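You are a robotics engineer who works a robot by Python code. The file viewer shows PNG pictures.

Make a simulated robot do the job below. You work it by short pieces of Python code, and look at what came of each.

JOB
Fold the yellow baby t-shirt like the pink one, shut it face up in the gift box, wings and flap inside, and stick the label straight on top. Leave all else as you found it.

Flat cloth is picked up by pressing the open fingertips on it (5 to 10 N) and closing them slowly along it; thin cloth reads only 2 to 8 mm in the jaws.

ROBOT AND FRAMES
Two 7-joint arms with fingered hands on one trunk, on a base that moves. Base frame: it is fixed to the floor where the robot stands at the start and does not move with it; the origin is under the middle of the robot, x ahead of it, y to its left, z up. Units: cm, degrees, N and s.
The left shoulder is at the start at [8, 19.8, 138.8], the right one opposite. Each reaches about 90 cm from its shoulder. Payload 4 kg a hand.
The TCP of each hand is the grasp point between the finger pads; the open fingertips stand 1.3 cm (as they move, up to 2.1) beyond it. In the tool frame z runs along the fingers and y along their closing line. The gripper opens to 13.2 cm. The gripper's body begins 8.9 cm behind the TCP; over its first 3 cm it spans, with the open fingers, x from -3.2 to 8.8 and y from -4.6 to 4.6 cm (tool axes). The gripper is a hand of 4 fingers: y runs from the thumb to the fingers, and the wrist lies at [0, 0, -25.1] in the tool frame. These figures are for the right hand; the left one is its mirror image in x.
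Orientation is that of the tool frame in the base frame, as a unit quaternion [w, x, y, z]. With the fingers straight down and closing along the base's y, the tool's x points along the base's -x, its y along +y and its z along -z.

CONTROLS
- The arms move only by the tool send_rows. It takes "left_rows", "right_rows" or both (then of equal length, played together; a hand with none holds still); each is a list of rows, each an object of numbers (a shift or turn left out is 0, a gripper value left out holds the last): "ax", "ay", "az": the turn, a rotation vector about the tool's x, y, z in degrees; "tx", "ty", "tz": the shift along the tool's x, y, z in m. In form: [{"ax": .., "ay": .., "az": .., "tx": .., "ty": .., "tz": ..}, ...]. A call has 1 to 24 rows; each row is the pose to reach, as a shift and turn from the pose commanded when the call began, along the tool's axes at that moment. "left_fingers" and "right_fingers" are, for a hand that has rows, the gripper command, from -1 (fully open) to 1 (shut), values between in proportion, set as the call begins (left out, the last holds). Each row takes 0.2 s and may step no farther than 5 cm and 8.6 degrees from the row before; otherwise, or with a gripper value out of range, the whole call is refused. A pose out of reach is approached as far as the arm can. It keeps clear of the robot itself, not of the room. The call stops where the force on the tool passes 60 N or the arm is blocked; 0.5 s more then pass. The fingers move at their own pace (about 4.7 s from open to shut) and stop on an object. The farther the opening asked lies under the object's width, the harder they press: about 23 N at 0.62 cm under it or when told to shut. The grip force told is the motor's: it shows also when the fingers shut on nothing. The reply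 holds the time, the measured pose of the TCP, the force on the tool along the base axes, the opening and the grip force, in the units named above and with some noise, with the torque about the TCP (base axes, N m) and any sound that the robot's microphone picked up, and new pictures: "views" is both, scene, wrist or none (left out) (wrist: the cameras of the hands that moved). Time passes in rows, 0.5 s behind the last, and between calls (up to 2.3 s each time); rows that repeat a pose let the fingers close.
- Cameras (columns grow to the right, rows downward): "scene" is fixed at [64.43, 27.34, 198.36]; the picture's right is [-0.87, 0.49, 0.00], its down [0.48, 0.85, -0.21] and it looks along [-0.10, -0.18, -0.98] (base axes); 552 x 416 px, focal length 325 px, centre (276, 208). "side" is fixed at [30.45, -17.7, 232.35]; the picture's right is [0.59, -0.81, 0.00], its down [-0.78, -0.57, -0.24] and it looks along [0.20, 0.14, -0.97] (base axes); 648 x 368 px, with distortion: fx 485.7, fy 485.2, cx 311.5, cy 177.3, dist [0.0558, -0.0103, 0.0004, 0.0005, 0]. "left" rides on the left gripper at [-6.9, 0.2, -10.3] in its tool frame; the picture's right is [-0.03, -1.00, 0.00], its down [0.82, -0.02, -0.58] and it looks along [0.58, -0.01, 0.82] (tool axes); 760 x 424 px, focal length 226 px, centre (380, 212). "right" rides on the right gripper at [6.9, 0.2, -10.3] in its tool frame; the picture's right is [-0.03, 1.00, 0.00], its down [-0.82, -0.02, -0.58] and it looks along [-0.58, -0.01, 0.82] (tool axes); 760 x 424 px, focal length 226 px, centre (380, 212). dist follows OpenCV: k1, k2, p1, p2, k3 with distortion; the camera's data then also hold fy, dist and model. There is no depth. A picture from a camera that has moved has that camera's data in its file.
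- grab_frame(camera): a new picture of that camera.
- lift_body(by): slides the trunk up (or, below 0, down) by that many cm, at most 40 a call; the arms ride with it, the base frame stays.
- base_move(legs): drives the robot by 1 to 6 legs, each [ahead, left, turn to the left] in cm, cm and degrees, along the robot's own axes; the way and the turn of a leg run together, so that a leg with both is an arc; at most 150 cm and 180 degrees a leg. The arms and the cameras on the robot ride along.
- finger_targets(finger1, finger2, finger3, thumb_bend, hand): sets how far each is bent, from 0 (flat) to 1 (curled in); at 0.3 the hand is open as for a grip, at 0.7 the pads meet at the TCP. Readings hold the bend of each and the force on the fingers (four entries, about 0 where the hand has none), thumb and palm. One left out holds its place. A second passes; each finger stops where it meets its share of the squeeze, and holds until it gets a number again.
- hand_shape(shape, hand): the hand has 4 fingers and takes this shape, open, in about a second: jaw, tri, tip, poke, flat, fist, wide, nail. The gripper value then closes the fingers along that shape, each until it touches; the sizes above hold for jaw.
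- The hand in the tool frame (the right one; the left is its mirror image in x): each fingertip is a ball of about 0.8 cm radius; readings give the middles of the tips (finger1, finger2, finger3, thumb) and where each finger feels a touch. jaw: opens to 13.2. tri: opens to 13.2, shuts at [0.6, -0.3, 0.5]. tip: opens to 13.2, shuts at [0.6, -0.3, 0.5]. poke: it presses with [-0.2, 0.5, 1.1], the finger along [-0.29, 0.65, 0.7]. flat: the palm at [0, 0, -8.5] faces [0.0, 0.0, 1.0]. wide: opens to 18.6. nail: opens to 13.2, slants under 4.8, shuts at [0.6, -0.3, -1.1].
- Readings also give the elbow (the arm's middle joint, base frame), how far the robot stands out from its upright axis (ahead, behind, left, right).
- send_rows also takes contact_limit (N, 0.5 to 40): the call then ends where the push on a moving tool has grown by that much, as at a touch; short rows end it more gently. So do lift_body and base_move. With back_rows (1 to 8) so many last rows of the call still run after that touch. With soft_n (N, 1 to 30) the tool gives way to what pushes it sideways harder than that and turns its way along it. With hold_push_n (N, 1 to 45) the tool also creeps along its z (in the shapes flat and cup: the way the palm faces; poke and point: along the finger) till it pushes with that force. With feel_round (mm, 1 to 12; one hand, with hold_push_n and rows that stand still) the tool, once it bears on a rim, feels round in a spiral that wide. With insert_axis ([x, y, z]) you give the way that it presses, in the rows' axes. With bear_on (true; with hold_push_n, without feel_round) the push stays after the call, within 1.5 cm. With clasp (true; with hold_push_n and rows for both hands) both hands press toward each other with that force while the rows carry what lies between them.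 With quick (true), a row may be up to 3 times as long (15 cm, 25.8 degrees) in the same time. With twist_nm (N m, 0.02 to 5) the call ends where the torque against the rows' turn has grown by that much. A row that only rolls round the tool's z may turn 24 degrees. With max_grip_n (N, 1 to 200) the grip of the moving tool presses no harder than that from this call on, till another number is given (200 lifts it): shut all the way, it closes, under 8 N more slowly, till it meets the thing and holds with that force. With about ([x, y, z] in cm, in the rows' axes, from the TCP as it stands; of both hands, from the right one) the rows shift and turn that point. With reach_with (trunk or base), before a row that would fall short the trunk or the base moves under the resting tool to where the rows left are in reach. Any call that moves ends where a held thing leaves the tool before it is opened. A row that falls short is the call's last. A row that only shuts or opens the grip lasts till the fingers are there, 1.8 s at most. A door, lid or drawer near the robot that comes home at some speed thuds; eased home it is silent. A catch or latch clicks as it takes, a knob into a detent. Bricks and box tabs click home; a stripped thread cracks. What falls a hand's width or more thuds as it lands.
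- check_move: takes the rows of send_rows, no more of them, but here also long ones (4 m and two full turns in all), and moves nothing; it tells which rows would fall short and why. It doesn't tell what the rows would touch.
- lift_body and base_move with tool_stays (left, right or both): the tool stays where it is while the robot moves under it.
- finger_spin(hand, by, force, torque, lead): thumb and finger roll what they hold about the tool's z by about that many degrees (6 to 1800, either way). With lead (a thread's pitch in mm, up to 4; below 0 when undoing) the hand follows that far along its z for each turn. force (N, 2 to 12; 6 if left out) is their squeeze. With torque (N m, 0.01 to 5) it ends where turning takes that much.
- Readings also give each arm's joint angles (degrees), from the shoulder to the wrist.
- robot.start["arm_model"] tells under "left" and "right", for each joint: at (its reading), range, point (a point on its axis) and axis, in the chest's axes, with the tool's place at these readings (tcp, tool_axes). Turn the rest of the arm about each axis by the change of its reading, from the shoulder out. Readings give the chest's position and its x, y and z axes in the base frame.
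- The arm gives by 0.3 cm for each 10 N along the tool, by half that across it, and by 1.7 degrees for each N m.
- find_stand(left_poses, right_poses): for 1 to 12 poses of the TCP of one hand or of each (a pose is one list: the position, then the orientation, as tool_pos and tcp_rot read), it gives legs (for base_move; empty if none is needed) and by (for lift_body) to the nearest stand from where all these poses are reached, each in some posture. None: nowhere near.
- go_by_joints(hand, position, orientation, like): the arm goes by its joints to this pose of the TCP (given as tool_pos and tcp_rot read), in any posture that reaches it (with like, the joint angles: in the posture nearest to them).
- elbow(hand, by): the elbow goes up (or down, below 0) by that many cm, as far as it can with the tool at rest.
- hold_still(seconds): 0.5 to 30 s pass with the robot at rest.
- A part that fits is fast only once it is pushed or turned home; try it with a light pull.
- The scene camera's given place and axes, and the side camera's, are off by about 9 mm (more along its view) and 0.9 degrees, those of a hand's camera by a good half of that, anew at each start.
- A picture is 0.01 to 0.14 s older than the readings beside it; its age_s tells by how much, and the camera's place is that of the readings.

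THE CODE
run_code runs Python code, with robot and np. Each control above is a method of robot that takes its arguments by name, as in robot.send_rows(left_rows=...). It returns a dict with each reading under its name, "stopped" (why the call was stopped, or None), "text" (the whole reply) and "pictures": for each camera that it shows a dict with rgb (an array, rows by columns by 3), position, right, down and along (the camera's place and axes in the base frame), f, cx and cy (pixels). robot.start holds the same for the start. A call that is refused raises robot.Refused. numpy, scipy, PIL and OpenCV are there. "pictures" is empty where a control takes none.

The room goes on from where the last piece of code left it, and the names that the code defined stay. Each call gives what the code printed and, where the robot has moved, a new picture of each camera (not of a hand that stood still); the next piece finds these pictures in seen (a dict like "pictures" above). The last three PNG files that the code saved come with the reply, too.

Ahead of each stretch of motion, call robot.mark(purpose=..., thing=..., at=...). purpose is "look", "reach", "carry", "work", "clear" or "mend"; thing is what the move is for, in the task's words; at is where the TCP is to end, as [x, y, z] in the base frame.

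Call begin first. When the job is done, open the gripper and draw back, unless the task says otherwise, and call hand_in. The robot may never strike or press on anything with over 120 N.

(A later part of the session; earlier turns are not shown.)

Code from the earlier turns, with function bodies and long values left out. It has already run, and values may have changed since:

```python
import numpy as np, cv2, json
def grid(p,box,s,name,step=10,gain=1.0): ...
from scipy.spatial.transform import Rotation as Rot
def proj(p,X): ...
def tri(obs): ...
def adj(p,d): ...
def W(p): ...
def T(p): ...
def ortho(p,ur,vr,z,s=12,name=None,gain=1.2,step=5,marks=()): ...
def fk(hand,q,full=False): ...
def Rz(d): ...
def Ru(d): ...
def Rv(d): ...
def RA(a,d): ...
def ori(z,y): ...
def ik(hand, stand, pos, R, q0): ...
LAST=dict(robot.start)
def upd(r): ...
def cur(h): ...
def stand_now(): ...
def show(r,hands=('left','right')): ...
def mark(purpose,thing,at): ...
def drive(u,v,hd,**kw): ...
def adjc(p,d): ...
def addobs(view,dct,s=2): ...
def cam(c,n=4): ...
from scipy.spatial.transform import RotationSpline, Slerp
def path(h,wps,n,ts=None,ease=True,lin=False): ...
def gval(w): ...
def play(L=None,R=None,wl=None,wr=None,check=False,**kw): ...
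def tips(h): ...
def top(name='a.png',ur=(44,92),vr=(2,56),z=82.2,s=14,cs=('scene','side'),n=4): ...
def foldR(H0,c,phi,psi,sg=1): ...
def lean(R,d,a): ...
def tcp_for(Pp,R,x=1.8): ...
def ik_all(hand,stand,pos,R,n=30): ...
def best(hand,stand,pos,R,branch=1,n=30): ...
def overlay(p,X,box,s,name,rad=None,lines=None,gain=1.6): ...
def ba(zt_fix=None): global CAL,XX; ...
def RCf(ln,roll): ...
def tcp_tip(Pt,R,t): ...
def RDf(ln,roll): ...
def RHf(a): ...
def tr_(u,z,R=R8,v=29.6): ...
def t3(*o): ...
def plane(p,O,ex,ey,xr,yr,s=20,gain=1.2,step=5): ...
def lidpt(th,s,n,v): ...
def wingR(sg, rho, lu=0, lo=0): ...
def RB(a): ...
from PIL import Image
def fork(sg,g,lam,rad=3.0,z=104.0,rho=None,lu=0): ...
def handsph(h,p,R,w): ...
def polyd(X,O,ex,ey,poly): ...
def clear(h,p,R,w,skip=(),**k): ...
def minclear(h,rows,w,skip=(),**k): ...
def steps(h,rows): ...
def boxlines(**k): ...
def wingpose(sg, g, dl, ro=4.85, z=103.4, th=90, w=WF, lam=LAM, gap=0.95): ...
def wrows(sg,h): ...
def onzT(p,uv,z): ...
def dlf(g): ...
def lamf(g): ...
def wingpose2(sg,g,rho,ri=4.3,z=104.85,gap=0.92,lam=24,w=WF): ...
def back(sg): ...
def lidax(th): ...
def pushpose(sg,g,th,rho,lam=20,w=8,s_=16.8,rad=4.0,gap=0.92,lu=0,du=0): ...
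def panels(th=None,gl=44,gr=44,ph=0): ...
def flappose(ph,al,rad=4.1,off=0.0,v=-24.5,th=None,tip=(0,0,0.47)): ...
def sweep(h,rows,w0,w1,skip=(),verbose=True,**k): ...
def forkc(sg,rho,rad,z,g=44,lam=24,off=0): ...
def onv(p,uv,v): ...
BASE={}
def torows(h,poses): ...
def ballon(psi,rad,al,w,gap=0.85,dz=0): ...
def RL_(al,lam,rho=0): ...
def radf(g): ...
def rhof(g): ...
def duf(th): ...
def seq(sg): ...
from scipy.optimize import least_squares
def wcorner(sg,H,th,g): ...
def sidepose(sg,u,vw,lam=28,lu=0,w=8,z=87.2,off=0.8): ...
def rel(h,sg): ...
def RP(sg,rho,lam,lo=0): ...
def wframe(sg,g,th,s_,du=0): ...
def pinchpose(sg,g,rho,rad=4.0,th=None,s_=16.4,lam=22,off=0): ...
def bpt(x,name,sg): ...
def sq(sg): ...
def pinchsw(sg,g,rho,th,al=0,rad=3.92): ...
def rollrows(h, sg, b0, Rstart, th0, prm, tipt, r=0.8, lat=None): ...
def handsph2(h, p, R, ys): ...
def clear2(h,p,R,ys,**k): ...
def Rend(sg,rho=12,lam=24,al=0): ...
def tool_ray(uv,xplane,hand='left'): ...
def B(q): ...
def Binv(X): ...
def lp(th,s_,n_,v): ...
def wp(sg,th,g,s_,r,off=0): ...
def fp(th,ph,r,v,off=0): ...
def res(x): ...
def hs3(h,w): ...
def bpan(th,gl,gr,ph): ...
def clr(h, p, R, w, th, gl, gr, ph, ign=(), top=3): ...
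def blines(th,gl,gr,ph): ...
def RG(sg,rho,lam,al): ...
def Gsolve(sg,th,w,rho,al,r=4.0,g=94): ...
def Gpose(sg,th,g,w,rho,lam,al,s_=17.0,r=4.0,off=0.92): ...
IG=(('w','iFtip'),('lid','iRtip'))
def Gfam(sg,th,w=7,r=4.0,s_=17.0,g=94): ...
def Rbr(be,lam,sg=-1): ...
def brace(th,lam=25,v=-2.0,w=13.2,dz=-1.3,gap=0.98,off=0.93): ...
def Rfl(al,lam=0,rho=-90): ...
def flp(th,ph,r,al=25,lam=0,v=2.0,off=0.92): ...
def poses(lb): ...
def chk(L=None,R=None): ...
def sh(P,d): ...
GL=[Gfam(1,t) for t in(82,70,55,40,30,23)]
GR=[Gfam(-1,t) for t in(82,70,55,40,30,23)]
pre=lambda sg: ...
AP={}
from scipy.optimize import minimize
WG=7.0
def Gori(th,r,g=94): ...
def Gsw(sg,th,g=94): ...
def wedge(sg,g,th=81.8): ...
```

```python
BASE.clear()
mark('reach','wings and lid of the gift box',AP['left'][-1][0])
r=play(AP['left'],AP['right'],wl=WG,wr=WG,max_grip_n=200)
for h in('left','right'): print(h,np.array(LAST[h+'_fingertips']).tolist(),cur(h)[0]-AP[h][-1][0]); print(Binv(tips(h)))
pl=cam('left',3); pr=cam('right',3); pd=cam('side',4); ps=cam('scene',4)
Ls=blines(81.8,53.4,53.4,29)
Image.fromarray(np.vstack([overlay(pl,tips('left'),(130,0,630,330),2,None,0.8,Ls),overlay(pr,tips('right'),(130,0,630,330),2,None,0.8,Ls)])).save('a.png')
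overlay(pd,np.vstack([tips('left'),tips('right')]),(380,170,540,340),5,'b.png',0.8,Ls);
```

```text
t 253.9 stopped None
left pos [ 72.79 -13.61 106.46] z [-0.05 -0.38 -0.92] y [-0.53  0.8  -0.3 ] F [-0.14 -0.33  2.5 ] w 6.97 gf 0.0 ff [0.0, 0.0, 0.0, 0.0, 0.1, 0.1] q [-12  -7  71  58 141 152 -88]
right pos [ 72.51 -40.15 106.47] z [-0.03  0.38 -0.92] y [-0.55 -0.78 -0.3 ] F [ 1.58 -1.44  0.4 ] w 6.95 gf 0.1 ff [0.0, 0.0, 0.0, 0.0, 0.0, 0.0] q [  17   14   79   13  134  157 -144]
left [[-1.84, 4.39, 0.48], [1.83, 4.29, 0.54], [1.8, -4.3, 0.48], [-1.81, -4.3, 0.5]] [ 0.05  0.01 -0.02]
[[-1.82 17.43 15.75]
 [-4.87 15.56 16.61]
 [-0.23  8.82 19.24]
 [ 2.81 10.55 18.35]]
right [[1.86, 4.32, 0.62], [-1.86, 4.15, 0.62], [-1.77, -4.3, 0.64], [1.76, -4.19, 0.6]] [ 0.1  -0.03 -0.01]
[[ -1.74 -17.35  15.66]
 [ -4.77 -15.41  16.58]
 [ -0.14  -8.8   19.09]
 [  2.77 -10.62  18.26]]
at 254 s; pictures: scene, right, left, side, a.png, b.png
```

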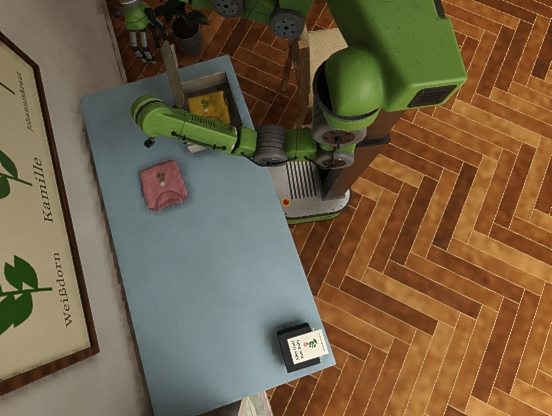

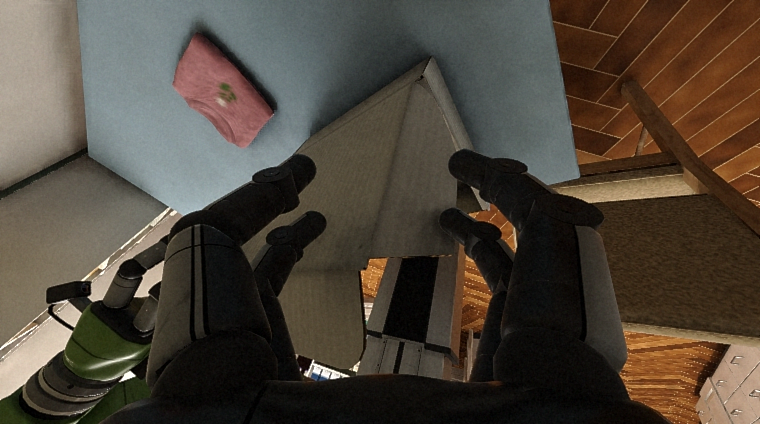

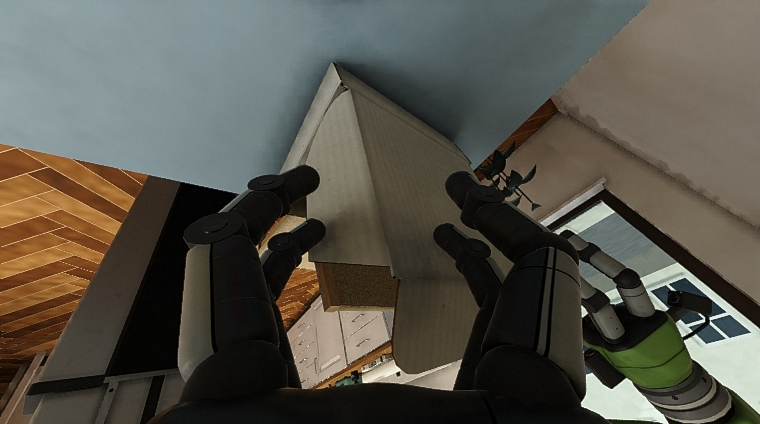

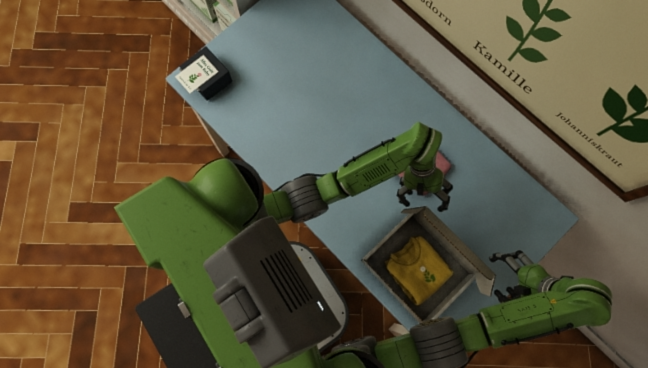

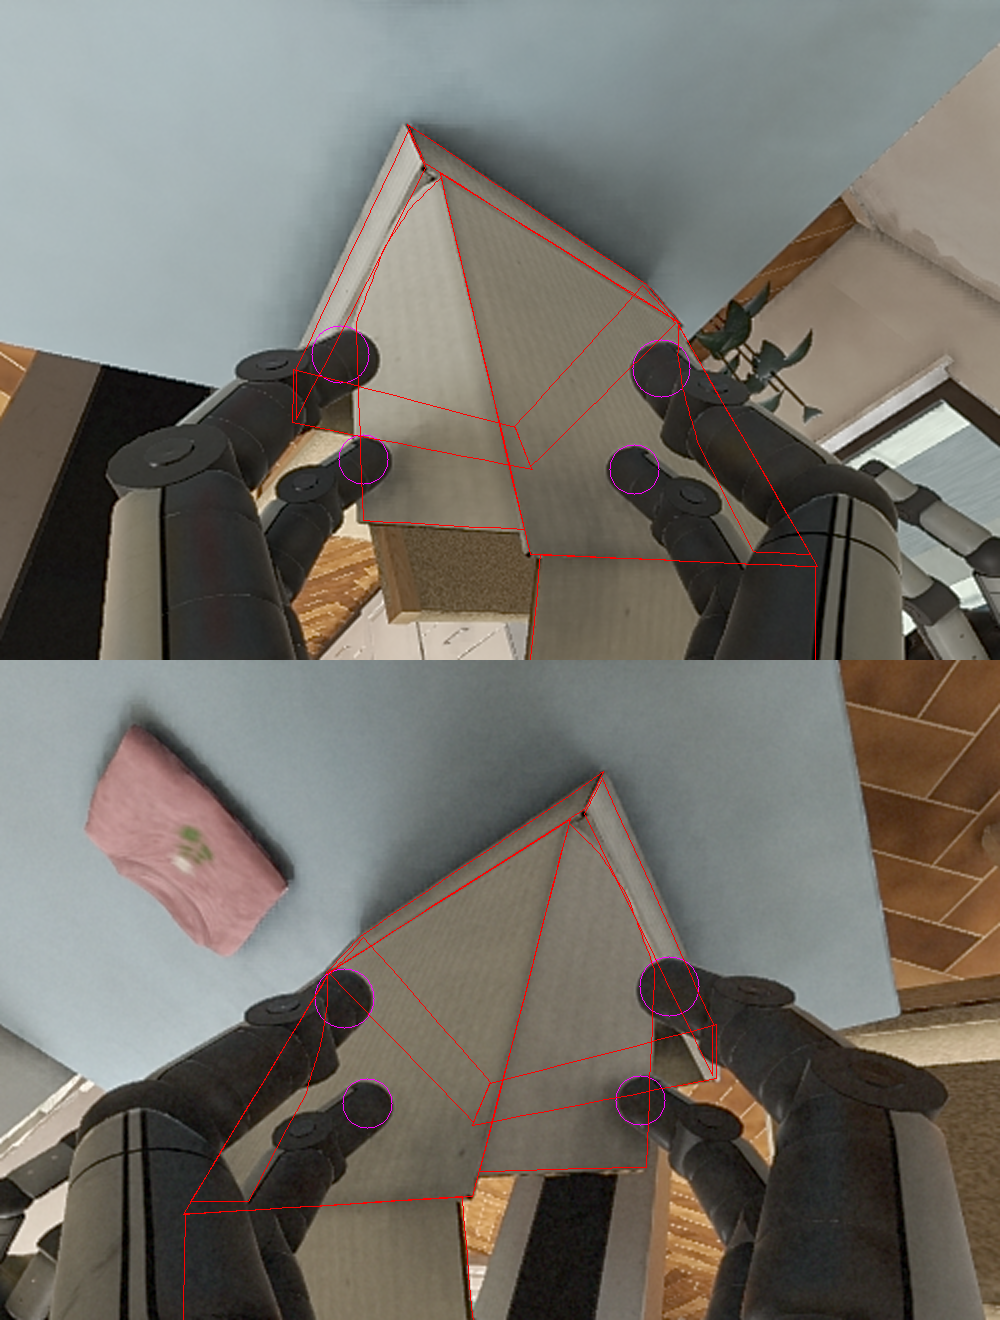

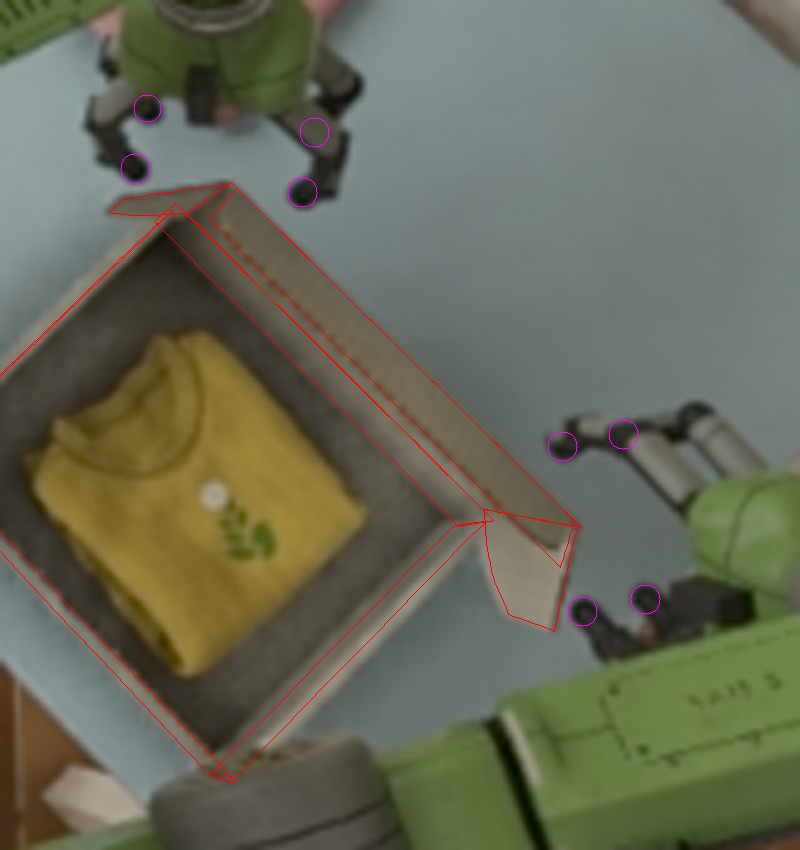

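```python
BASE['left']=AP['left'][-1]; BASE['right']=AP['right'][-1]
RW={}
for h,sg in(('left',1),('right',-1)):
    RW[h]=[wedge(sg,g) for g in(49,54,60,66,73,80,87,92,94)]+[Gsw(sg,t) for t in(80.5,78.3,75.7,73,70.3,68)]
mark('work','wings and lid of the gift box',RW['left'][-1][0])
r=play(RW['left'],RW['right'],contact_limit=14)
for h in RW: BASE[h]=RW[h][-1]
def look(th,gl,gr,ph):
    global pl,pr,pd,ps
    pl=cam('left',3); pr=cam('right',3); pd=cam('side',4); ps=cam('scene',4); Ls=blines(th,gl,gr,ph)
    Image.fromarray(np.vstack([overlay(pl,tips('left'),(130,0,630,330),2,None,0.8,Ls),overlay(pr,tips('right'),(130,0,630,330),2,None,0.8,Ls)])).save('a.png')
    overlay(pd,np.vstack([tips('left'),tips('right')]),(345,180,525,340),5,'b.png',0.8,Ls)
    for h in('left','right'): print(h,Binv(tips(h)).tolist() if 0 else Binv(tips(h)).round(2).tolist())
look(68,94,94,29)
```

```text
t 258.0 stopped None
left pos [ 67.54 -16.95 103.97] z [-0.03 -0.33 -0.94] y [-0.49  0.82 -0.28] F [0.83 3.3  3.2 ] w 6.97 gf 0.1 ff [0.0, 3.6, 0.0, 0.1, 0.0, 0.1] q [-22 -14  69  68 139 148 -80]
right pos [ 67.3  -36.71 104.06] z [-0.02  0.33 -0.94] y [-0.52 -0.81 -0.27] F [ 2.85 -2.84  2.4 ] w 6.97 gf 0.0 ff [0.0, 3.3, 0.0, 0.1, 0.0, 0.0] q [  15  -11   94   24  133  155 -143]
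left [[-6.85, 14.15, 13.46], [-9.89, 12.21, 14.05], [-5.6, 5.33, 16.55], [-2.49, 7.02, 15.83]]
right [[-6.79, -14.11, 13.44], [-9.91, -12.22, 14.19], [-5.56, -5.35, 16.47], [-2.57, -7.11, 15.81]]
at 258 s; pictures: scene, right, left, side, a.png, b.png
```

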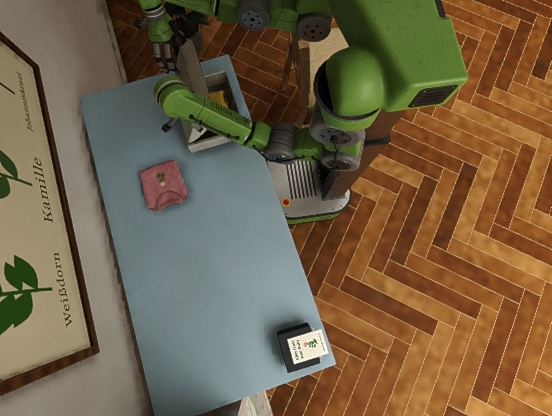

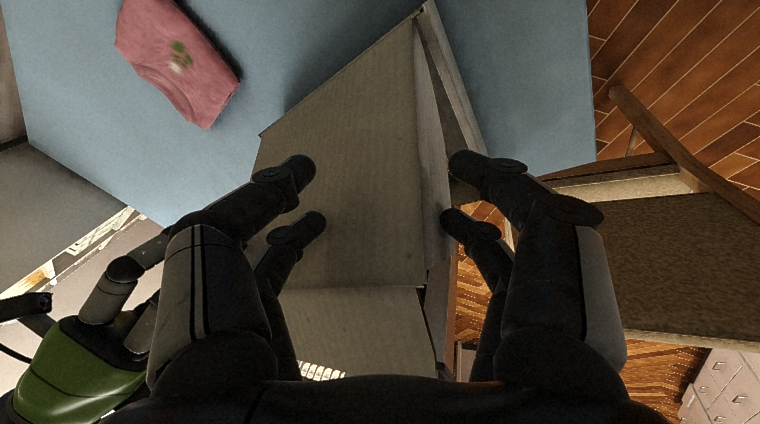

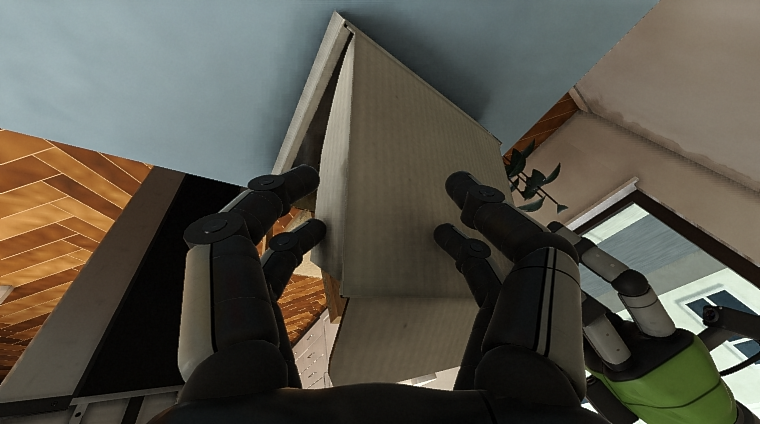

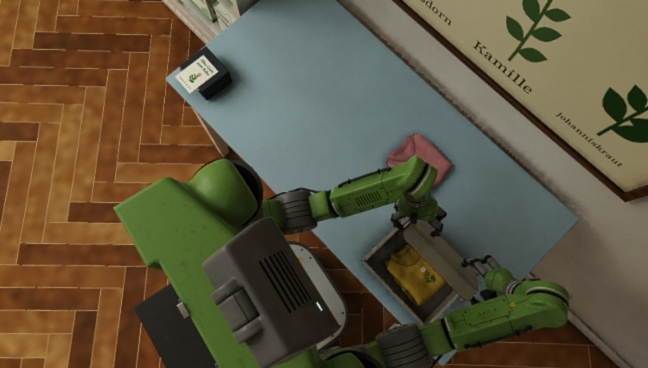

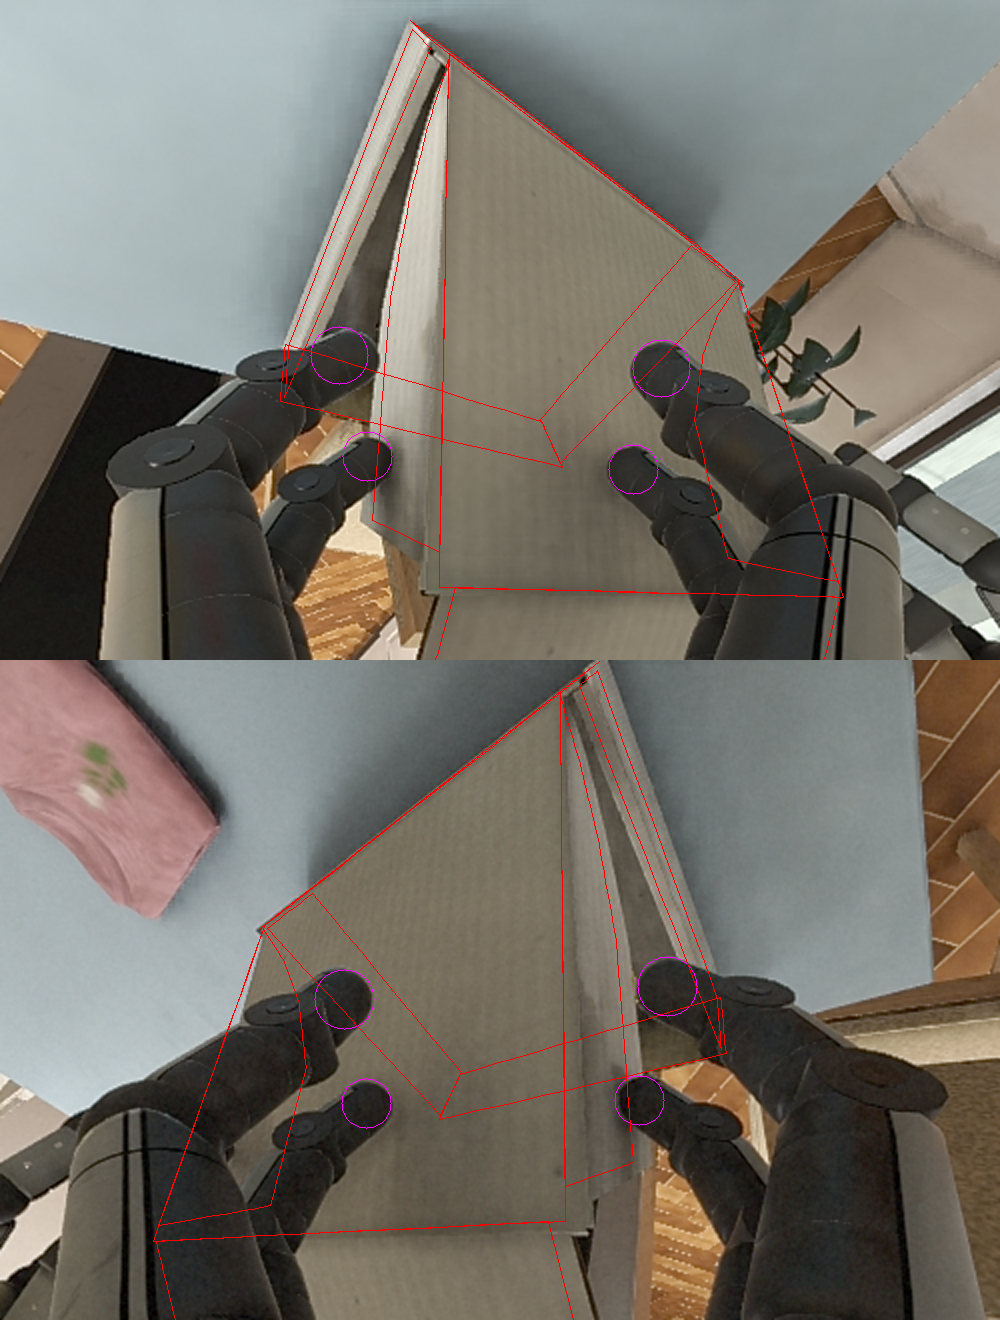

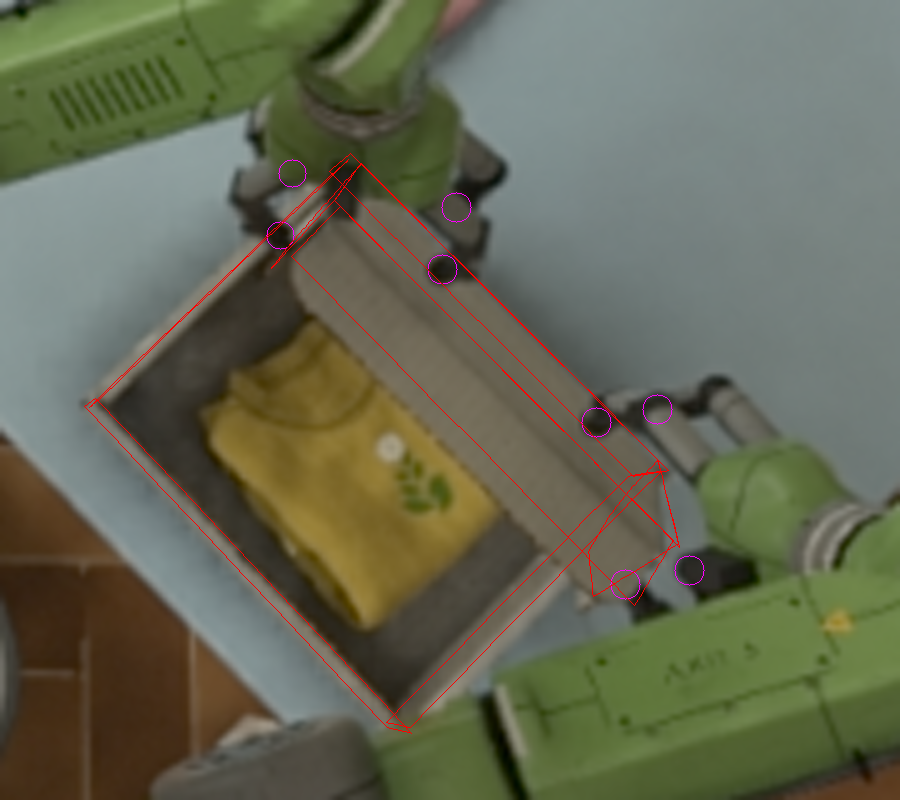

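```python
ths=68-45*(lambda s:0.6*s+0.4*(3*s*s-2*s**3))(np.arange(1,19)/18)
for h,sg in(('left',1),('right',-1)): RW[h]=[Gsw(sg,t) for t in ths]
mark('work','wings and lid of the gift box',RW['left'][-1][0])
r=play(RW['left'],RW['right'],contact_limit=12)
if r['stopped'] is None:
    for h in RW: BASE[h]=RW[h][-1]
else: BASE.clear()
look(23,94,94,29)
```

```text
t 263.7 stopped None
left pos [ 60.56 -16.44  93.2 ] z [ 0.13 -0.42 -0.9 ] y [-0.5   0.75 -0.42] F [-0.08  2.12  1.7 ] w 6.95 gf 0.0 ff [0.1, 2.8, 0.1, 0.1, 0.1, 0.0] q [-29 -32  48  96 158 110 -51]
right pos [ 60.35 -37.03  93.29] z [ 0.14  0.42 -0.9 ] y [-0.52 -0.74 -0.43] F [ 1.39 -3.2   2.2 ] w 6.92 gf 0.1 ff [0.0, 2.9, 0.0, 0.0, 0.0, 0.0] q [  26  -34   80   55  155  136 -137]
left [[-13.81, 14.32, 2.21], [-16.88, 12.28, 2.71], [-12.46, 5.93, 6.28], [-9.39, 7.79, 5.88]]
right [[-13.69, -14.24, 2.19], [-16.78, -12.27, 2.7], [-12.35, -5.92, 6.24], [-9.42, -7.85, 5.84]]
at 264 s; pictures: scene, right, left, side, a.png, b.png
```

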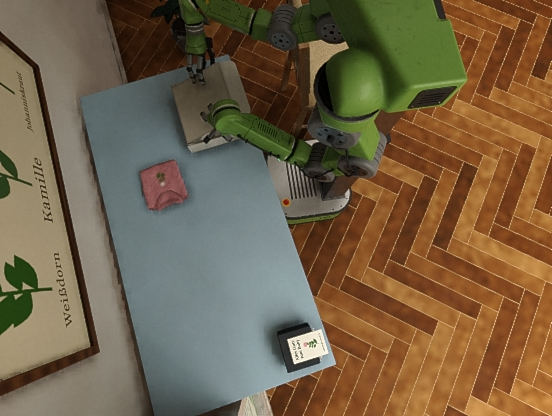

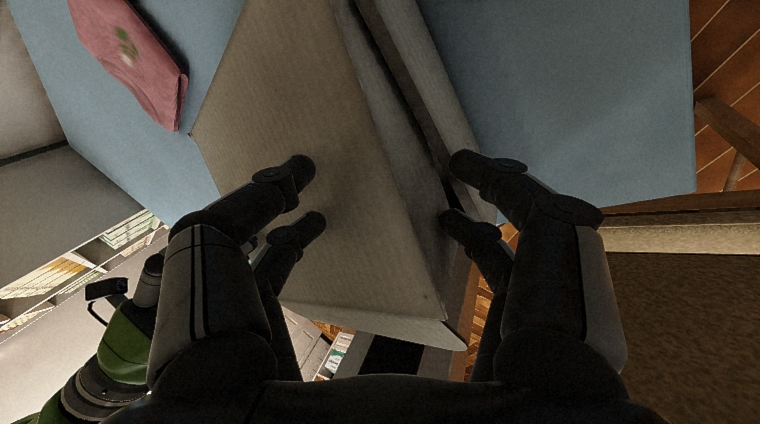

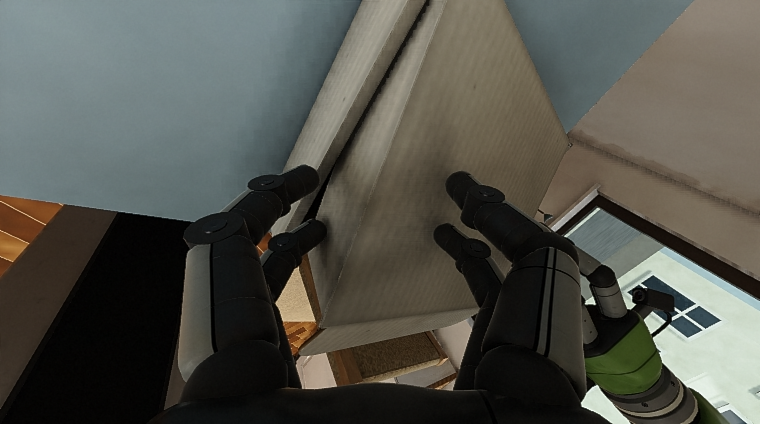

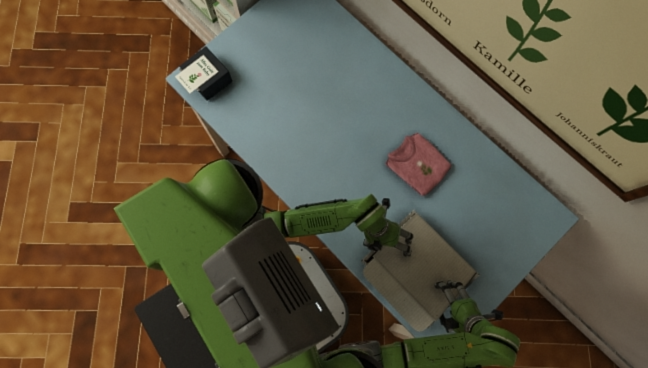

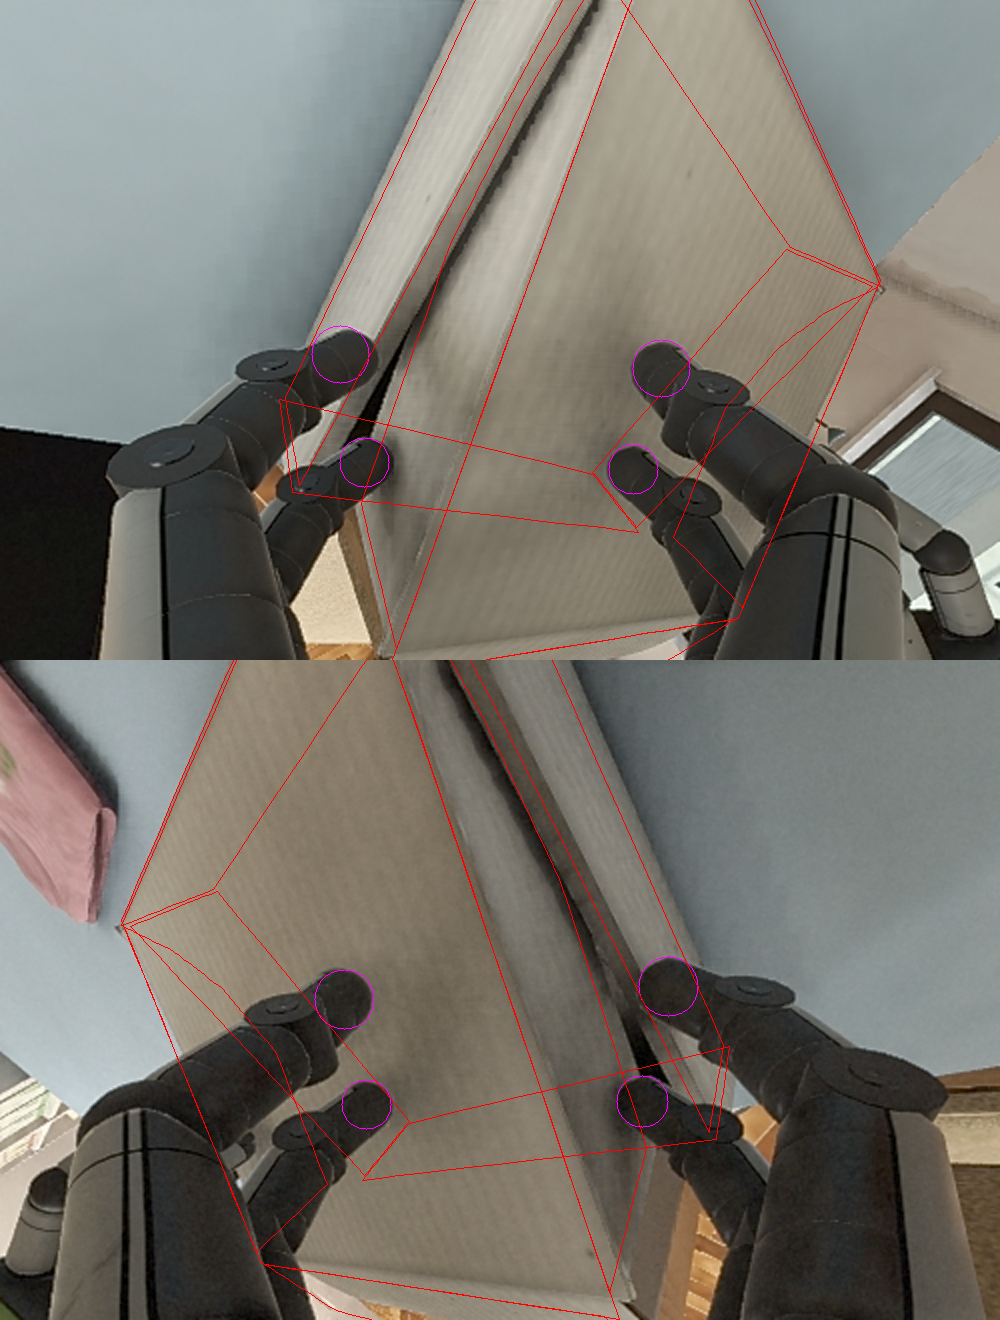

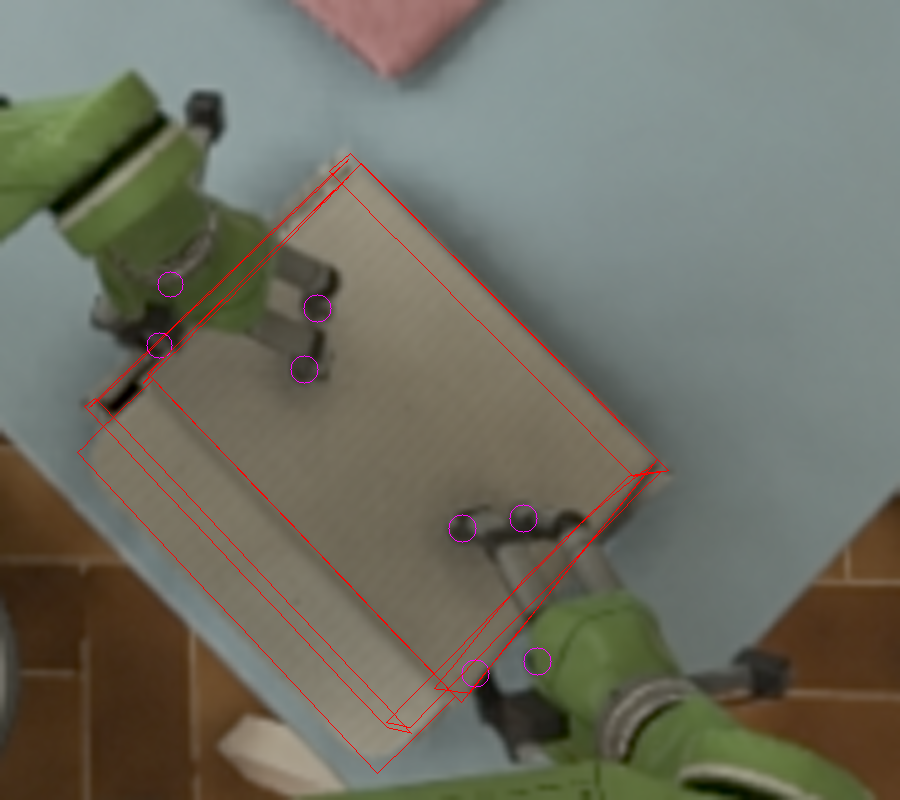

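```python
grid(pl,(270,200,480,380),5,'a.png',10,1.6); grid(pr,(270,200,490,380),5,'b.png',10,1.6); grid(pd,(355,250,450,345),9,'c.png',10,1.6)
```

```text
at 264 s; pictures: a.png, b.png, c.png
```

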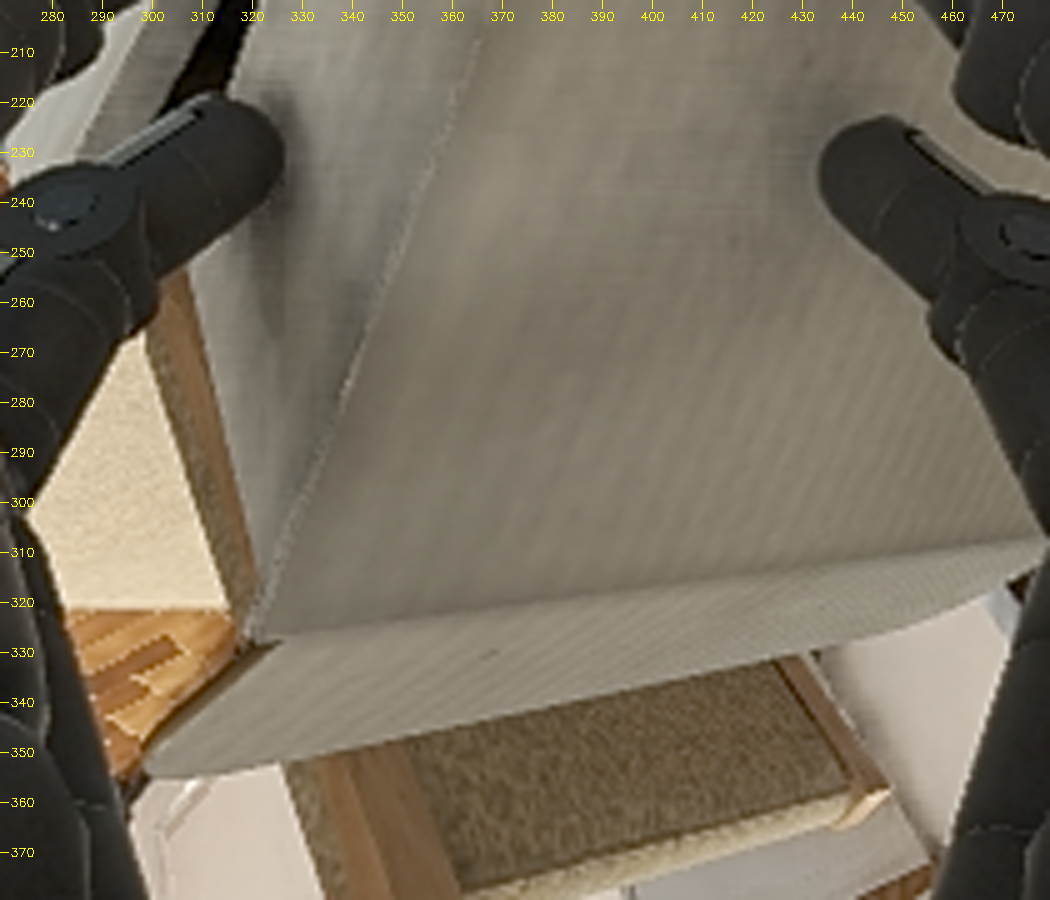

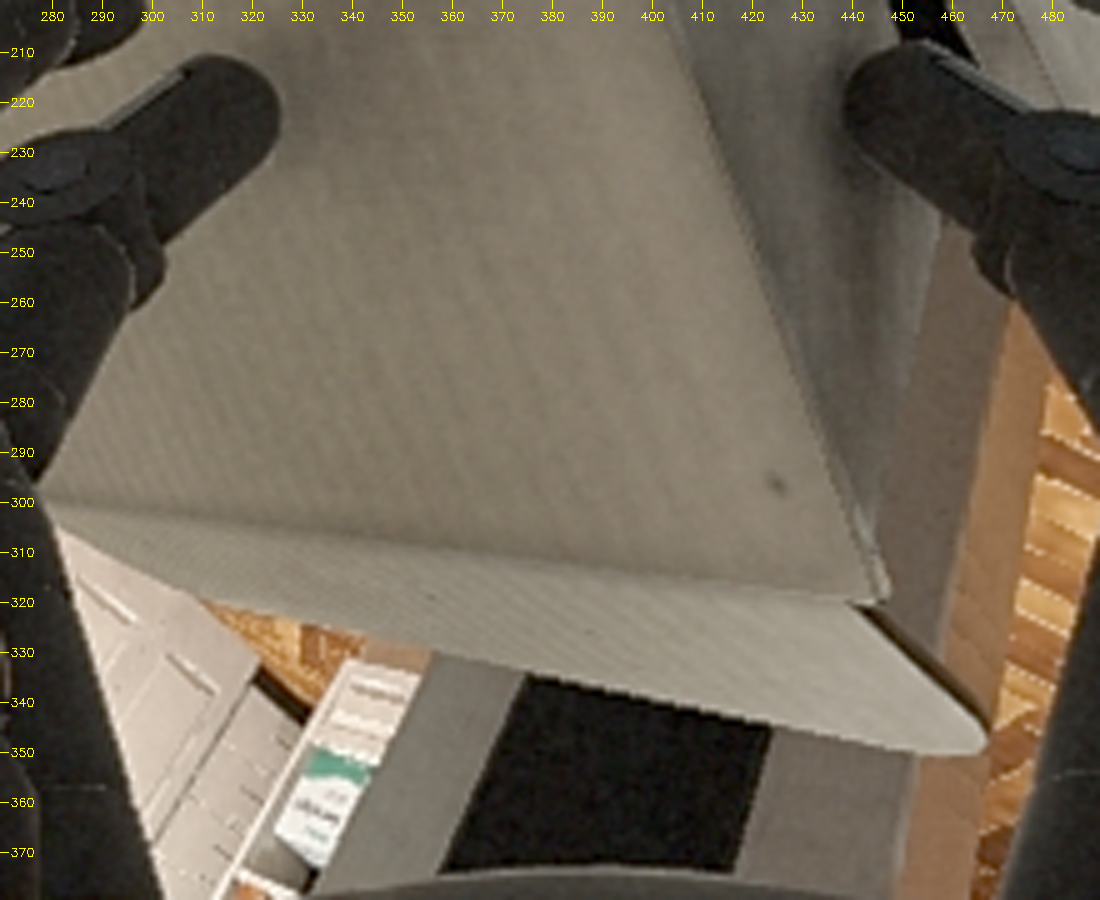

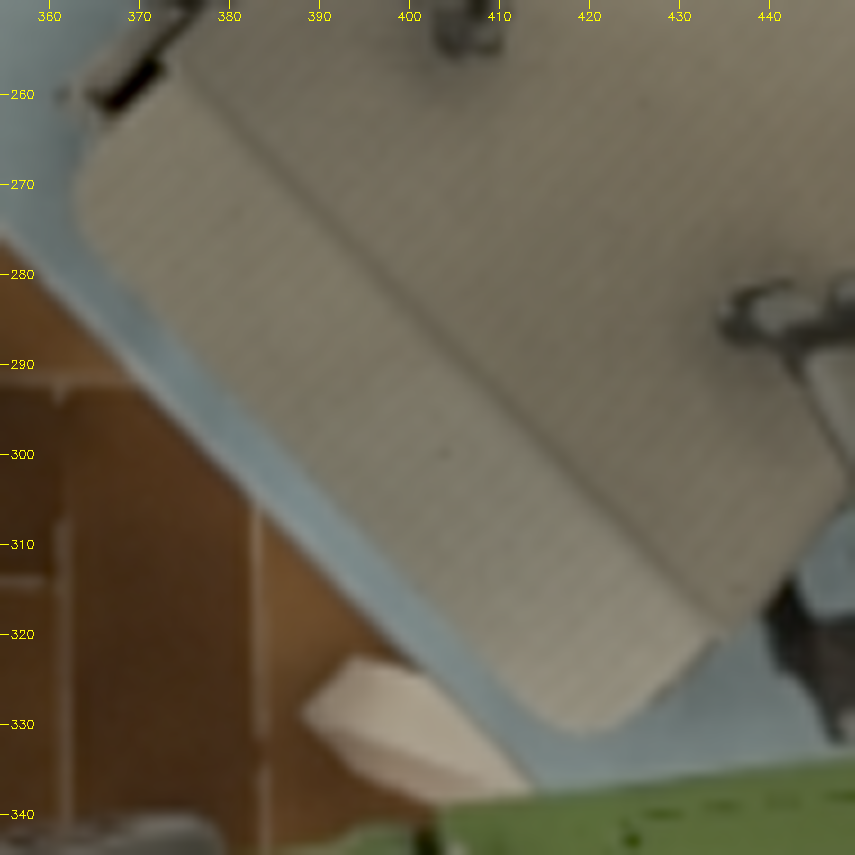

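```python
def dline(p,A,uv,d=(0,0)):
    a,b=proj(p,W(B(A)))-0.5+np.array(d); t=(b-a)/np.linalg.norm(b-a); return t[0]*(uv[1]-a[1])-t[1]*(uv[0]-a[0])
def res(x):
    th,ph,Ll,Lf=x; o=[]; s,n=lidax(th); F=np.radians(ph); C=Ll*s-0.12*n; E=Ll*s+Lf*(np.cos(F)*s+np.sin(F)*n); ev=np.array([0,1.,0])
    for p,sg,co,cr,ed in((pl,1,(325.5,328),[(400,316.5),(470,308)],[(340,350),(420,333)]),(pr,-1,(439,320),[(360,309),(300,302)],[(380,336),(440,348)])):
        o+=list(proj(p,W(B(C+sg*11.3*ev)))[0]-0.5-co)
        o+=[dline(p,[C+8*ev,C-8*ev],uv) for uv in cr]+[dline(p,[E+8*ev,E-8*ev],uv) for uv in ed]
    o+=[2*dline(pd,[E+8*ev,E-8*ev],uv,(-0.99,-0.47)) for uv in((390,303.5),(405,320))]+[dline(pd,[C+8*ev,C-8*ev],uv,(-0.99,-0.47)) for uv in((400,283),(420,304.5))]
    return np.array(o)
f=least_squares(res,[22,29,21,5.8]); print(f.x,f.fun.round(1))
for lb,vb in((12,-2),(18,-2)):
    p,R=brace(23,lb,vb); S,lab=hs3('right',13.2); print(lb,clr('right',p,R,13.2,23,90,90,29,(('lid','oFtip'),('bw','oRtip')),4),[Binv(p+R@S[i,:3]).round(1).tolist() for i,l in enumerate(lab) if 'tip' in l])
BASE.clear()
for lb,al,lam,v in((15,25,12,1),(15,25,20,0),(15,25,20,1),(15,25,28,0),(15,30,20,0)):
    b=brace(23,lb); Rr=[sh(cur('right'),(2,-1,4)),sh(b,(0.5,0,3)),b]+[b]*5+[brace(13,lb)]
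    Ll=[cur('left')]*3+[sh(cur('left'),(-3,1,7)),sh(flp(23,29,6.5,al,lam,v),(-1,0,4)),flp(23,29,6.5,al,lam,v),flp(23,70,6.5,al,lam,v),flp(23,104,4.2,al,lam,v),flp(13,104,4.2,al,lam,v)]
    print(lb,al,lam,v,chk(Ll,Rr).split('\n')[0])
```

```text
[20.64 27.99 21.04  5.55] [-1.1 -0.7 -0.9 -0.2 -0.   0.1 -1.4 -0.8 -0.6 -0.2  0.5 -0.5 -0.3  0.3 -0.8 -0.5]
12 [(0.4, 'bw', 'iRtip'), (0.57, 'lid', 'iRtip'), (4.35, 'table', 'oRtip'), (6.85, 'flap', 'oFtip')] [[-11.5, 1.5, 6.7], [1.4, 1.5, -0.7], [-11.9, -2.0, 6.0], [1.0, -2.0, -1.3]]
18 [(0.44, 'bw', 'oRd'), (0.57, 'lid', 'oRd'), (4.35, 'table', 'oRtip'), (6.85, 'flap', 'oFtip')] [[-11.3, 1.4, 7.0], [1.5, 1.4, -0.3], [-11.9, -2.0, 6.0], [1.0, -2.0, -1.3]]
15 25 12 1 left hand would fall short: row 5, 6, 7, 8, 9 (row 5: the arm would meet the other arm; short by 2.5 cm and 7.0 degrees; another posture of the arm reaches the last pose; with reach_with the robot looks for a place from which the rows are in reach)
15 25 20 0 left hand would fall short: row 5 (row 5: the arm would meet the other arm; short by 0.3 cm and 1.0 degrees; another posture of the arm reaches the last pose; with reach_with the robot looks for a place from which the rows are in reach)
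15 25 20 1 every row is in reach
15 25 28 0 every row is in reach
15 30 20 0 left hand would fall short: row 5, 6, 7 (row 5: the arm would meet the other arm; short by 0.6 cm and 2.0 degrees; another posture of the arm reaches the last pose; with reach_with the robot looks for a place from which the rows are in reach)
at 264 s; pictures: scene, side
```

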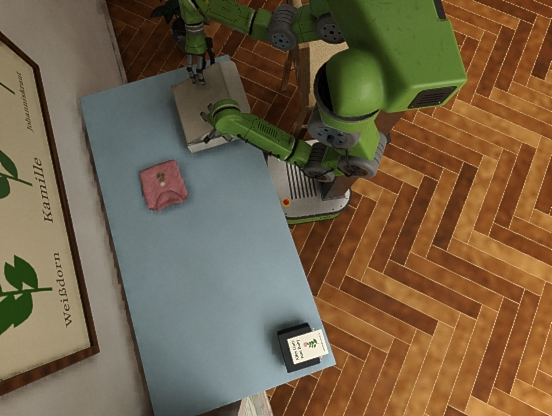

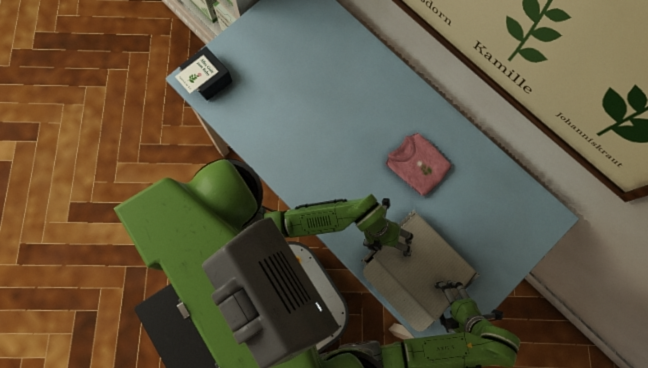

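```python
BASE['left']=RW['left'][-1]; BASE['right']=RW['right'][-1]
LB,VB=16,-1.5
b=brace(22.5,LB,VB,gap=1.05); p0,R0=cur('right')
Rm=Slerp([0,1],Rot.from_matrix([R0,b[1]]))
wps=[(p0+[2.0,0.8,3.0],Rm(0.3).as_matrix()),(b[0]+[0.6,-2.2,3.3],Rm(0.85).as_matrix()),b]
RR=path('right',wps,17,ts=[0.3,0.72,1]); print(steps('right',RR))
pL,RL=BASE['left']; LL=[(pL+[0,d,0],RL) for d in(0.25,0.5,0.6)]
SL,_=hs3('left',7); XL=LL[-1][0]+SL[:,:3]@RL.T
for i,(p,R) in enumerate(RR):
    w=min(13.2,7+0.56*(i+1)); S,_=hs3('right',w); X=p+S[:,:3]@R.T
    dh=(np.linalg.norm(X[:,None]-XL[None],axis=2)-S[:,3][:,None]-SL[:,3][None]).min()
    print(i,clr('right',p,R,w,22.5,89,89,28,top=2),round(dh,1))
print(chk(LL,RR).split('\n')[0])
```

```text
(np.float64(2.06), np.float64(8.17))
0 [(-0.15, 'wr', 'iFtip'), (0.84, 'lid', 'iRtip')] 10.8
1 [(-0.02, 'wr', 'iFtip'), (1.54, 'lid', 'iRtip')] 10.7
2 [(0.01, 'wr', 'iFtip'), (1.32, 'lid', 'iFd')] 10.7
3 [(-0.12, 'wr', 'iFtip'), (0.72, 'lid', 'iFd')] 10.6
4 [(-0.53, 'wr', 'iFtip'), (-0.12, 'lid', 'iFd')] 10.5
5 [(-0.86, 'lid', 'iFtip'), (-0.44, 'wr', 'iFtip')] 10.4
6 [(0.13, 'lid', 'iFtip'), (0.36, 'wr', 'oFtip')] 10.6
7 [(0.61, 'lid', 'oFtip'), (0.73, 'wr', 'oFtip')] 10.8
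8 [(1.34, 'lid', 'oFtip'), (2.44, 'wr', 'oFtip')] 11.1
9 [(1.91, 'lid', 'oFtip'), (3.98, 'bw', 'oRtip')] 9.0
10 [(2.23, 'lid', 'oFtip'), (3.26, 'bw', 'oRtip')] 7.2
11 [(2.22, 'lid', 'oFtip'), (2.62, 'bw', 'oRtip')] 5.9
12 [(1.89, 'lid', 'oFtip'), (1.96, 'bw', 'oRtip')] 5.0
13 [(1.29, 'lid', 'oRtip'), (1.32, 'bw', 'oRtip')] 4.4
14 [(0.81, 'bw', 'oRtip'), (0.83, 'lid', 'oRtip')] 3.9
15 [(0.38, 'lid', 'oFtip'), (0.43, 'bw', 'oRtip')] 3.5
16 [(0.0, 'lid', 'oFtip'), (0.1, 'bw', 'oRtip')] 3.1
every row is in reach
at 264 s; pictures: scene, side
```

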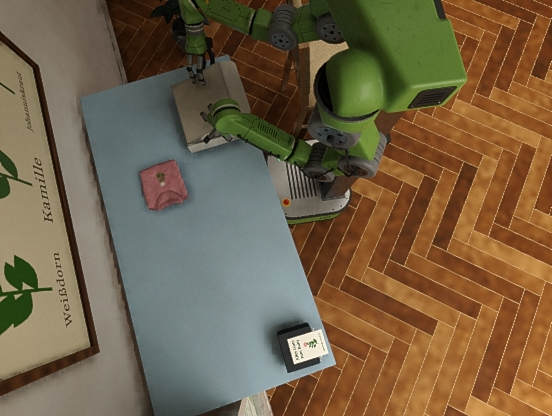

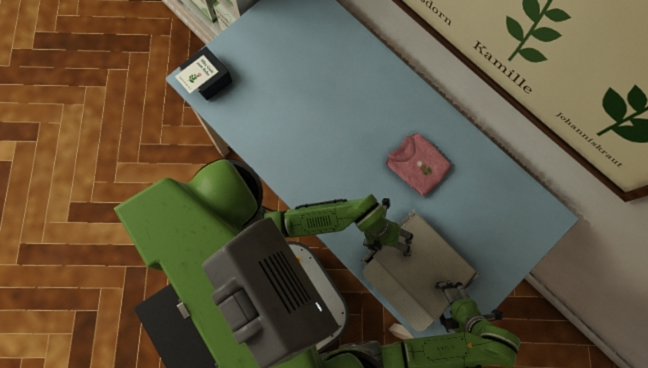

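```python
wps=[(p0+[1.2,-1.8,3.2],Rm(0.2).as_matrix()),(p0+[4.6,1.6,4.8],Rm(0.55).as_matrix()),(b[0]+[0.7,-1.6,3.0],Rm(0.9).as_matrix()),b]
RR=path('right',wps,19,ts=[0.24,0.5,0.77,1]); print(steps('right',RR))
o=[]
for i,(p,R) in enumerate(RR):
    c=[clr('right',p,R,min(13.2,7+0.56*(i+k)),22.5,89,89,28,top=1)[0] for k in(0,2)]; o.append((i,c[0][0],c[1][0],c[0][1]))
print(o); print(chk(LL,RR).split('\n')[0])
```

```text
(np.float64(2.37), np.float64(7.71))
[(0, -0.02, 0.38, 'wr'), (1, 0.52, 0.92, 'wr'), (2, 1.06, 1.45, 'wr'), (3, 1.5, 1.88, 'wr'), (4, 1.73, 2.1, 'wr'), (5, 1.57, 1.93, 'lid'), (6, 1.22, 1.41, 'lid'), (7, 1.32, 1.23, 'lid'), (8, 2.17, 1.99, 'lid'), (9, 2.27, 2.14, 'lid'), (10, 2.59, 2.54, 'lid'), (11, 2.69, 2.69, 'lid'), (12, 2.59, 2.59, 'lid'), (13, 2.13, 2.13, 'lid'), (14, 1.57, 1.57, 'lid'), (15, 1.12, 1.12, 'bw'), (16, 0.75, 0.75, 'bw'), (17, 0.34, 0.34, 'lid'), (18, 0.0, 0.0, 'lid')]
every row is in reach
at 264 s; pictures: scene, side
```

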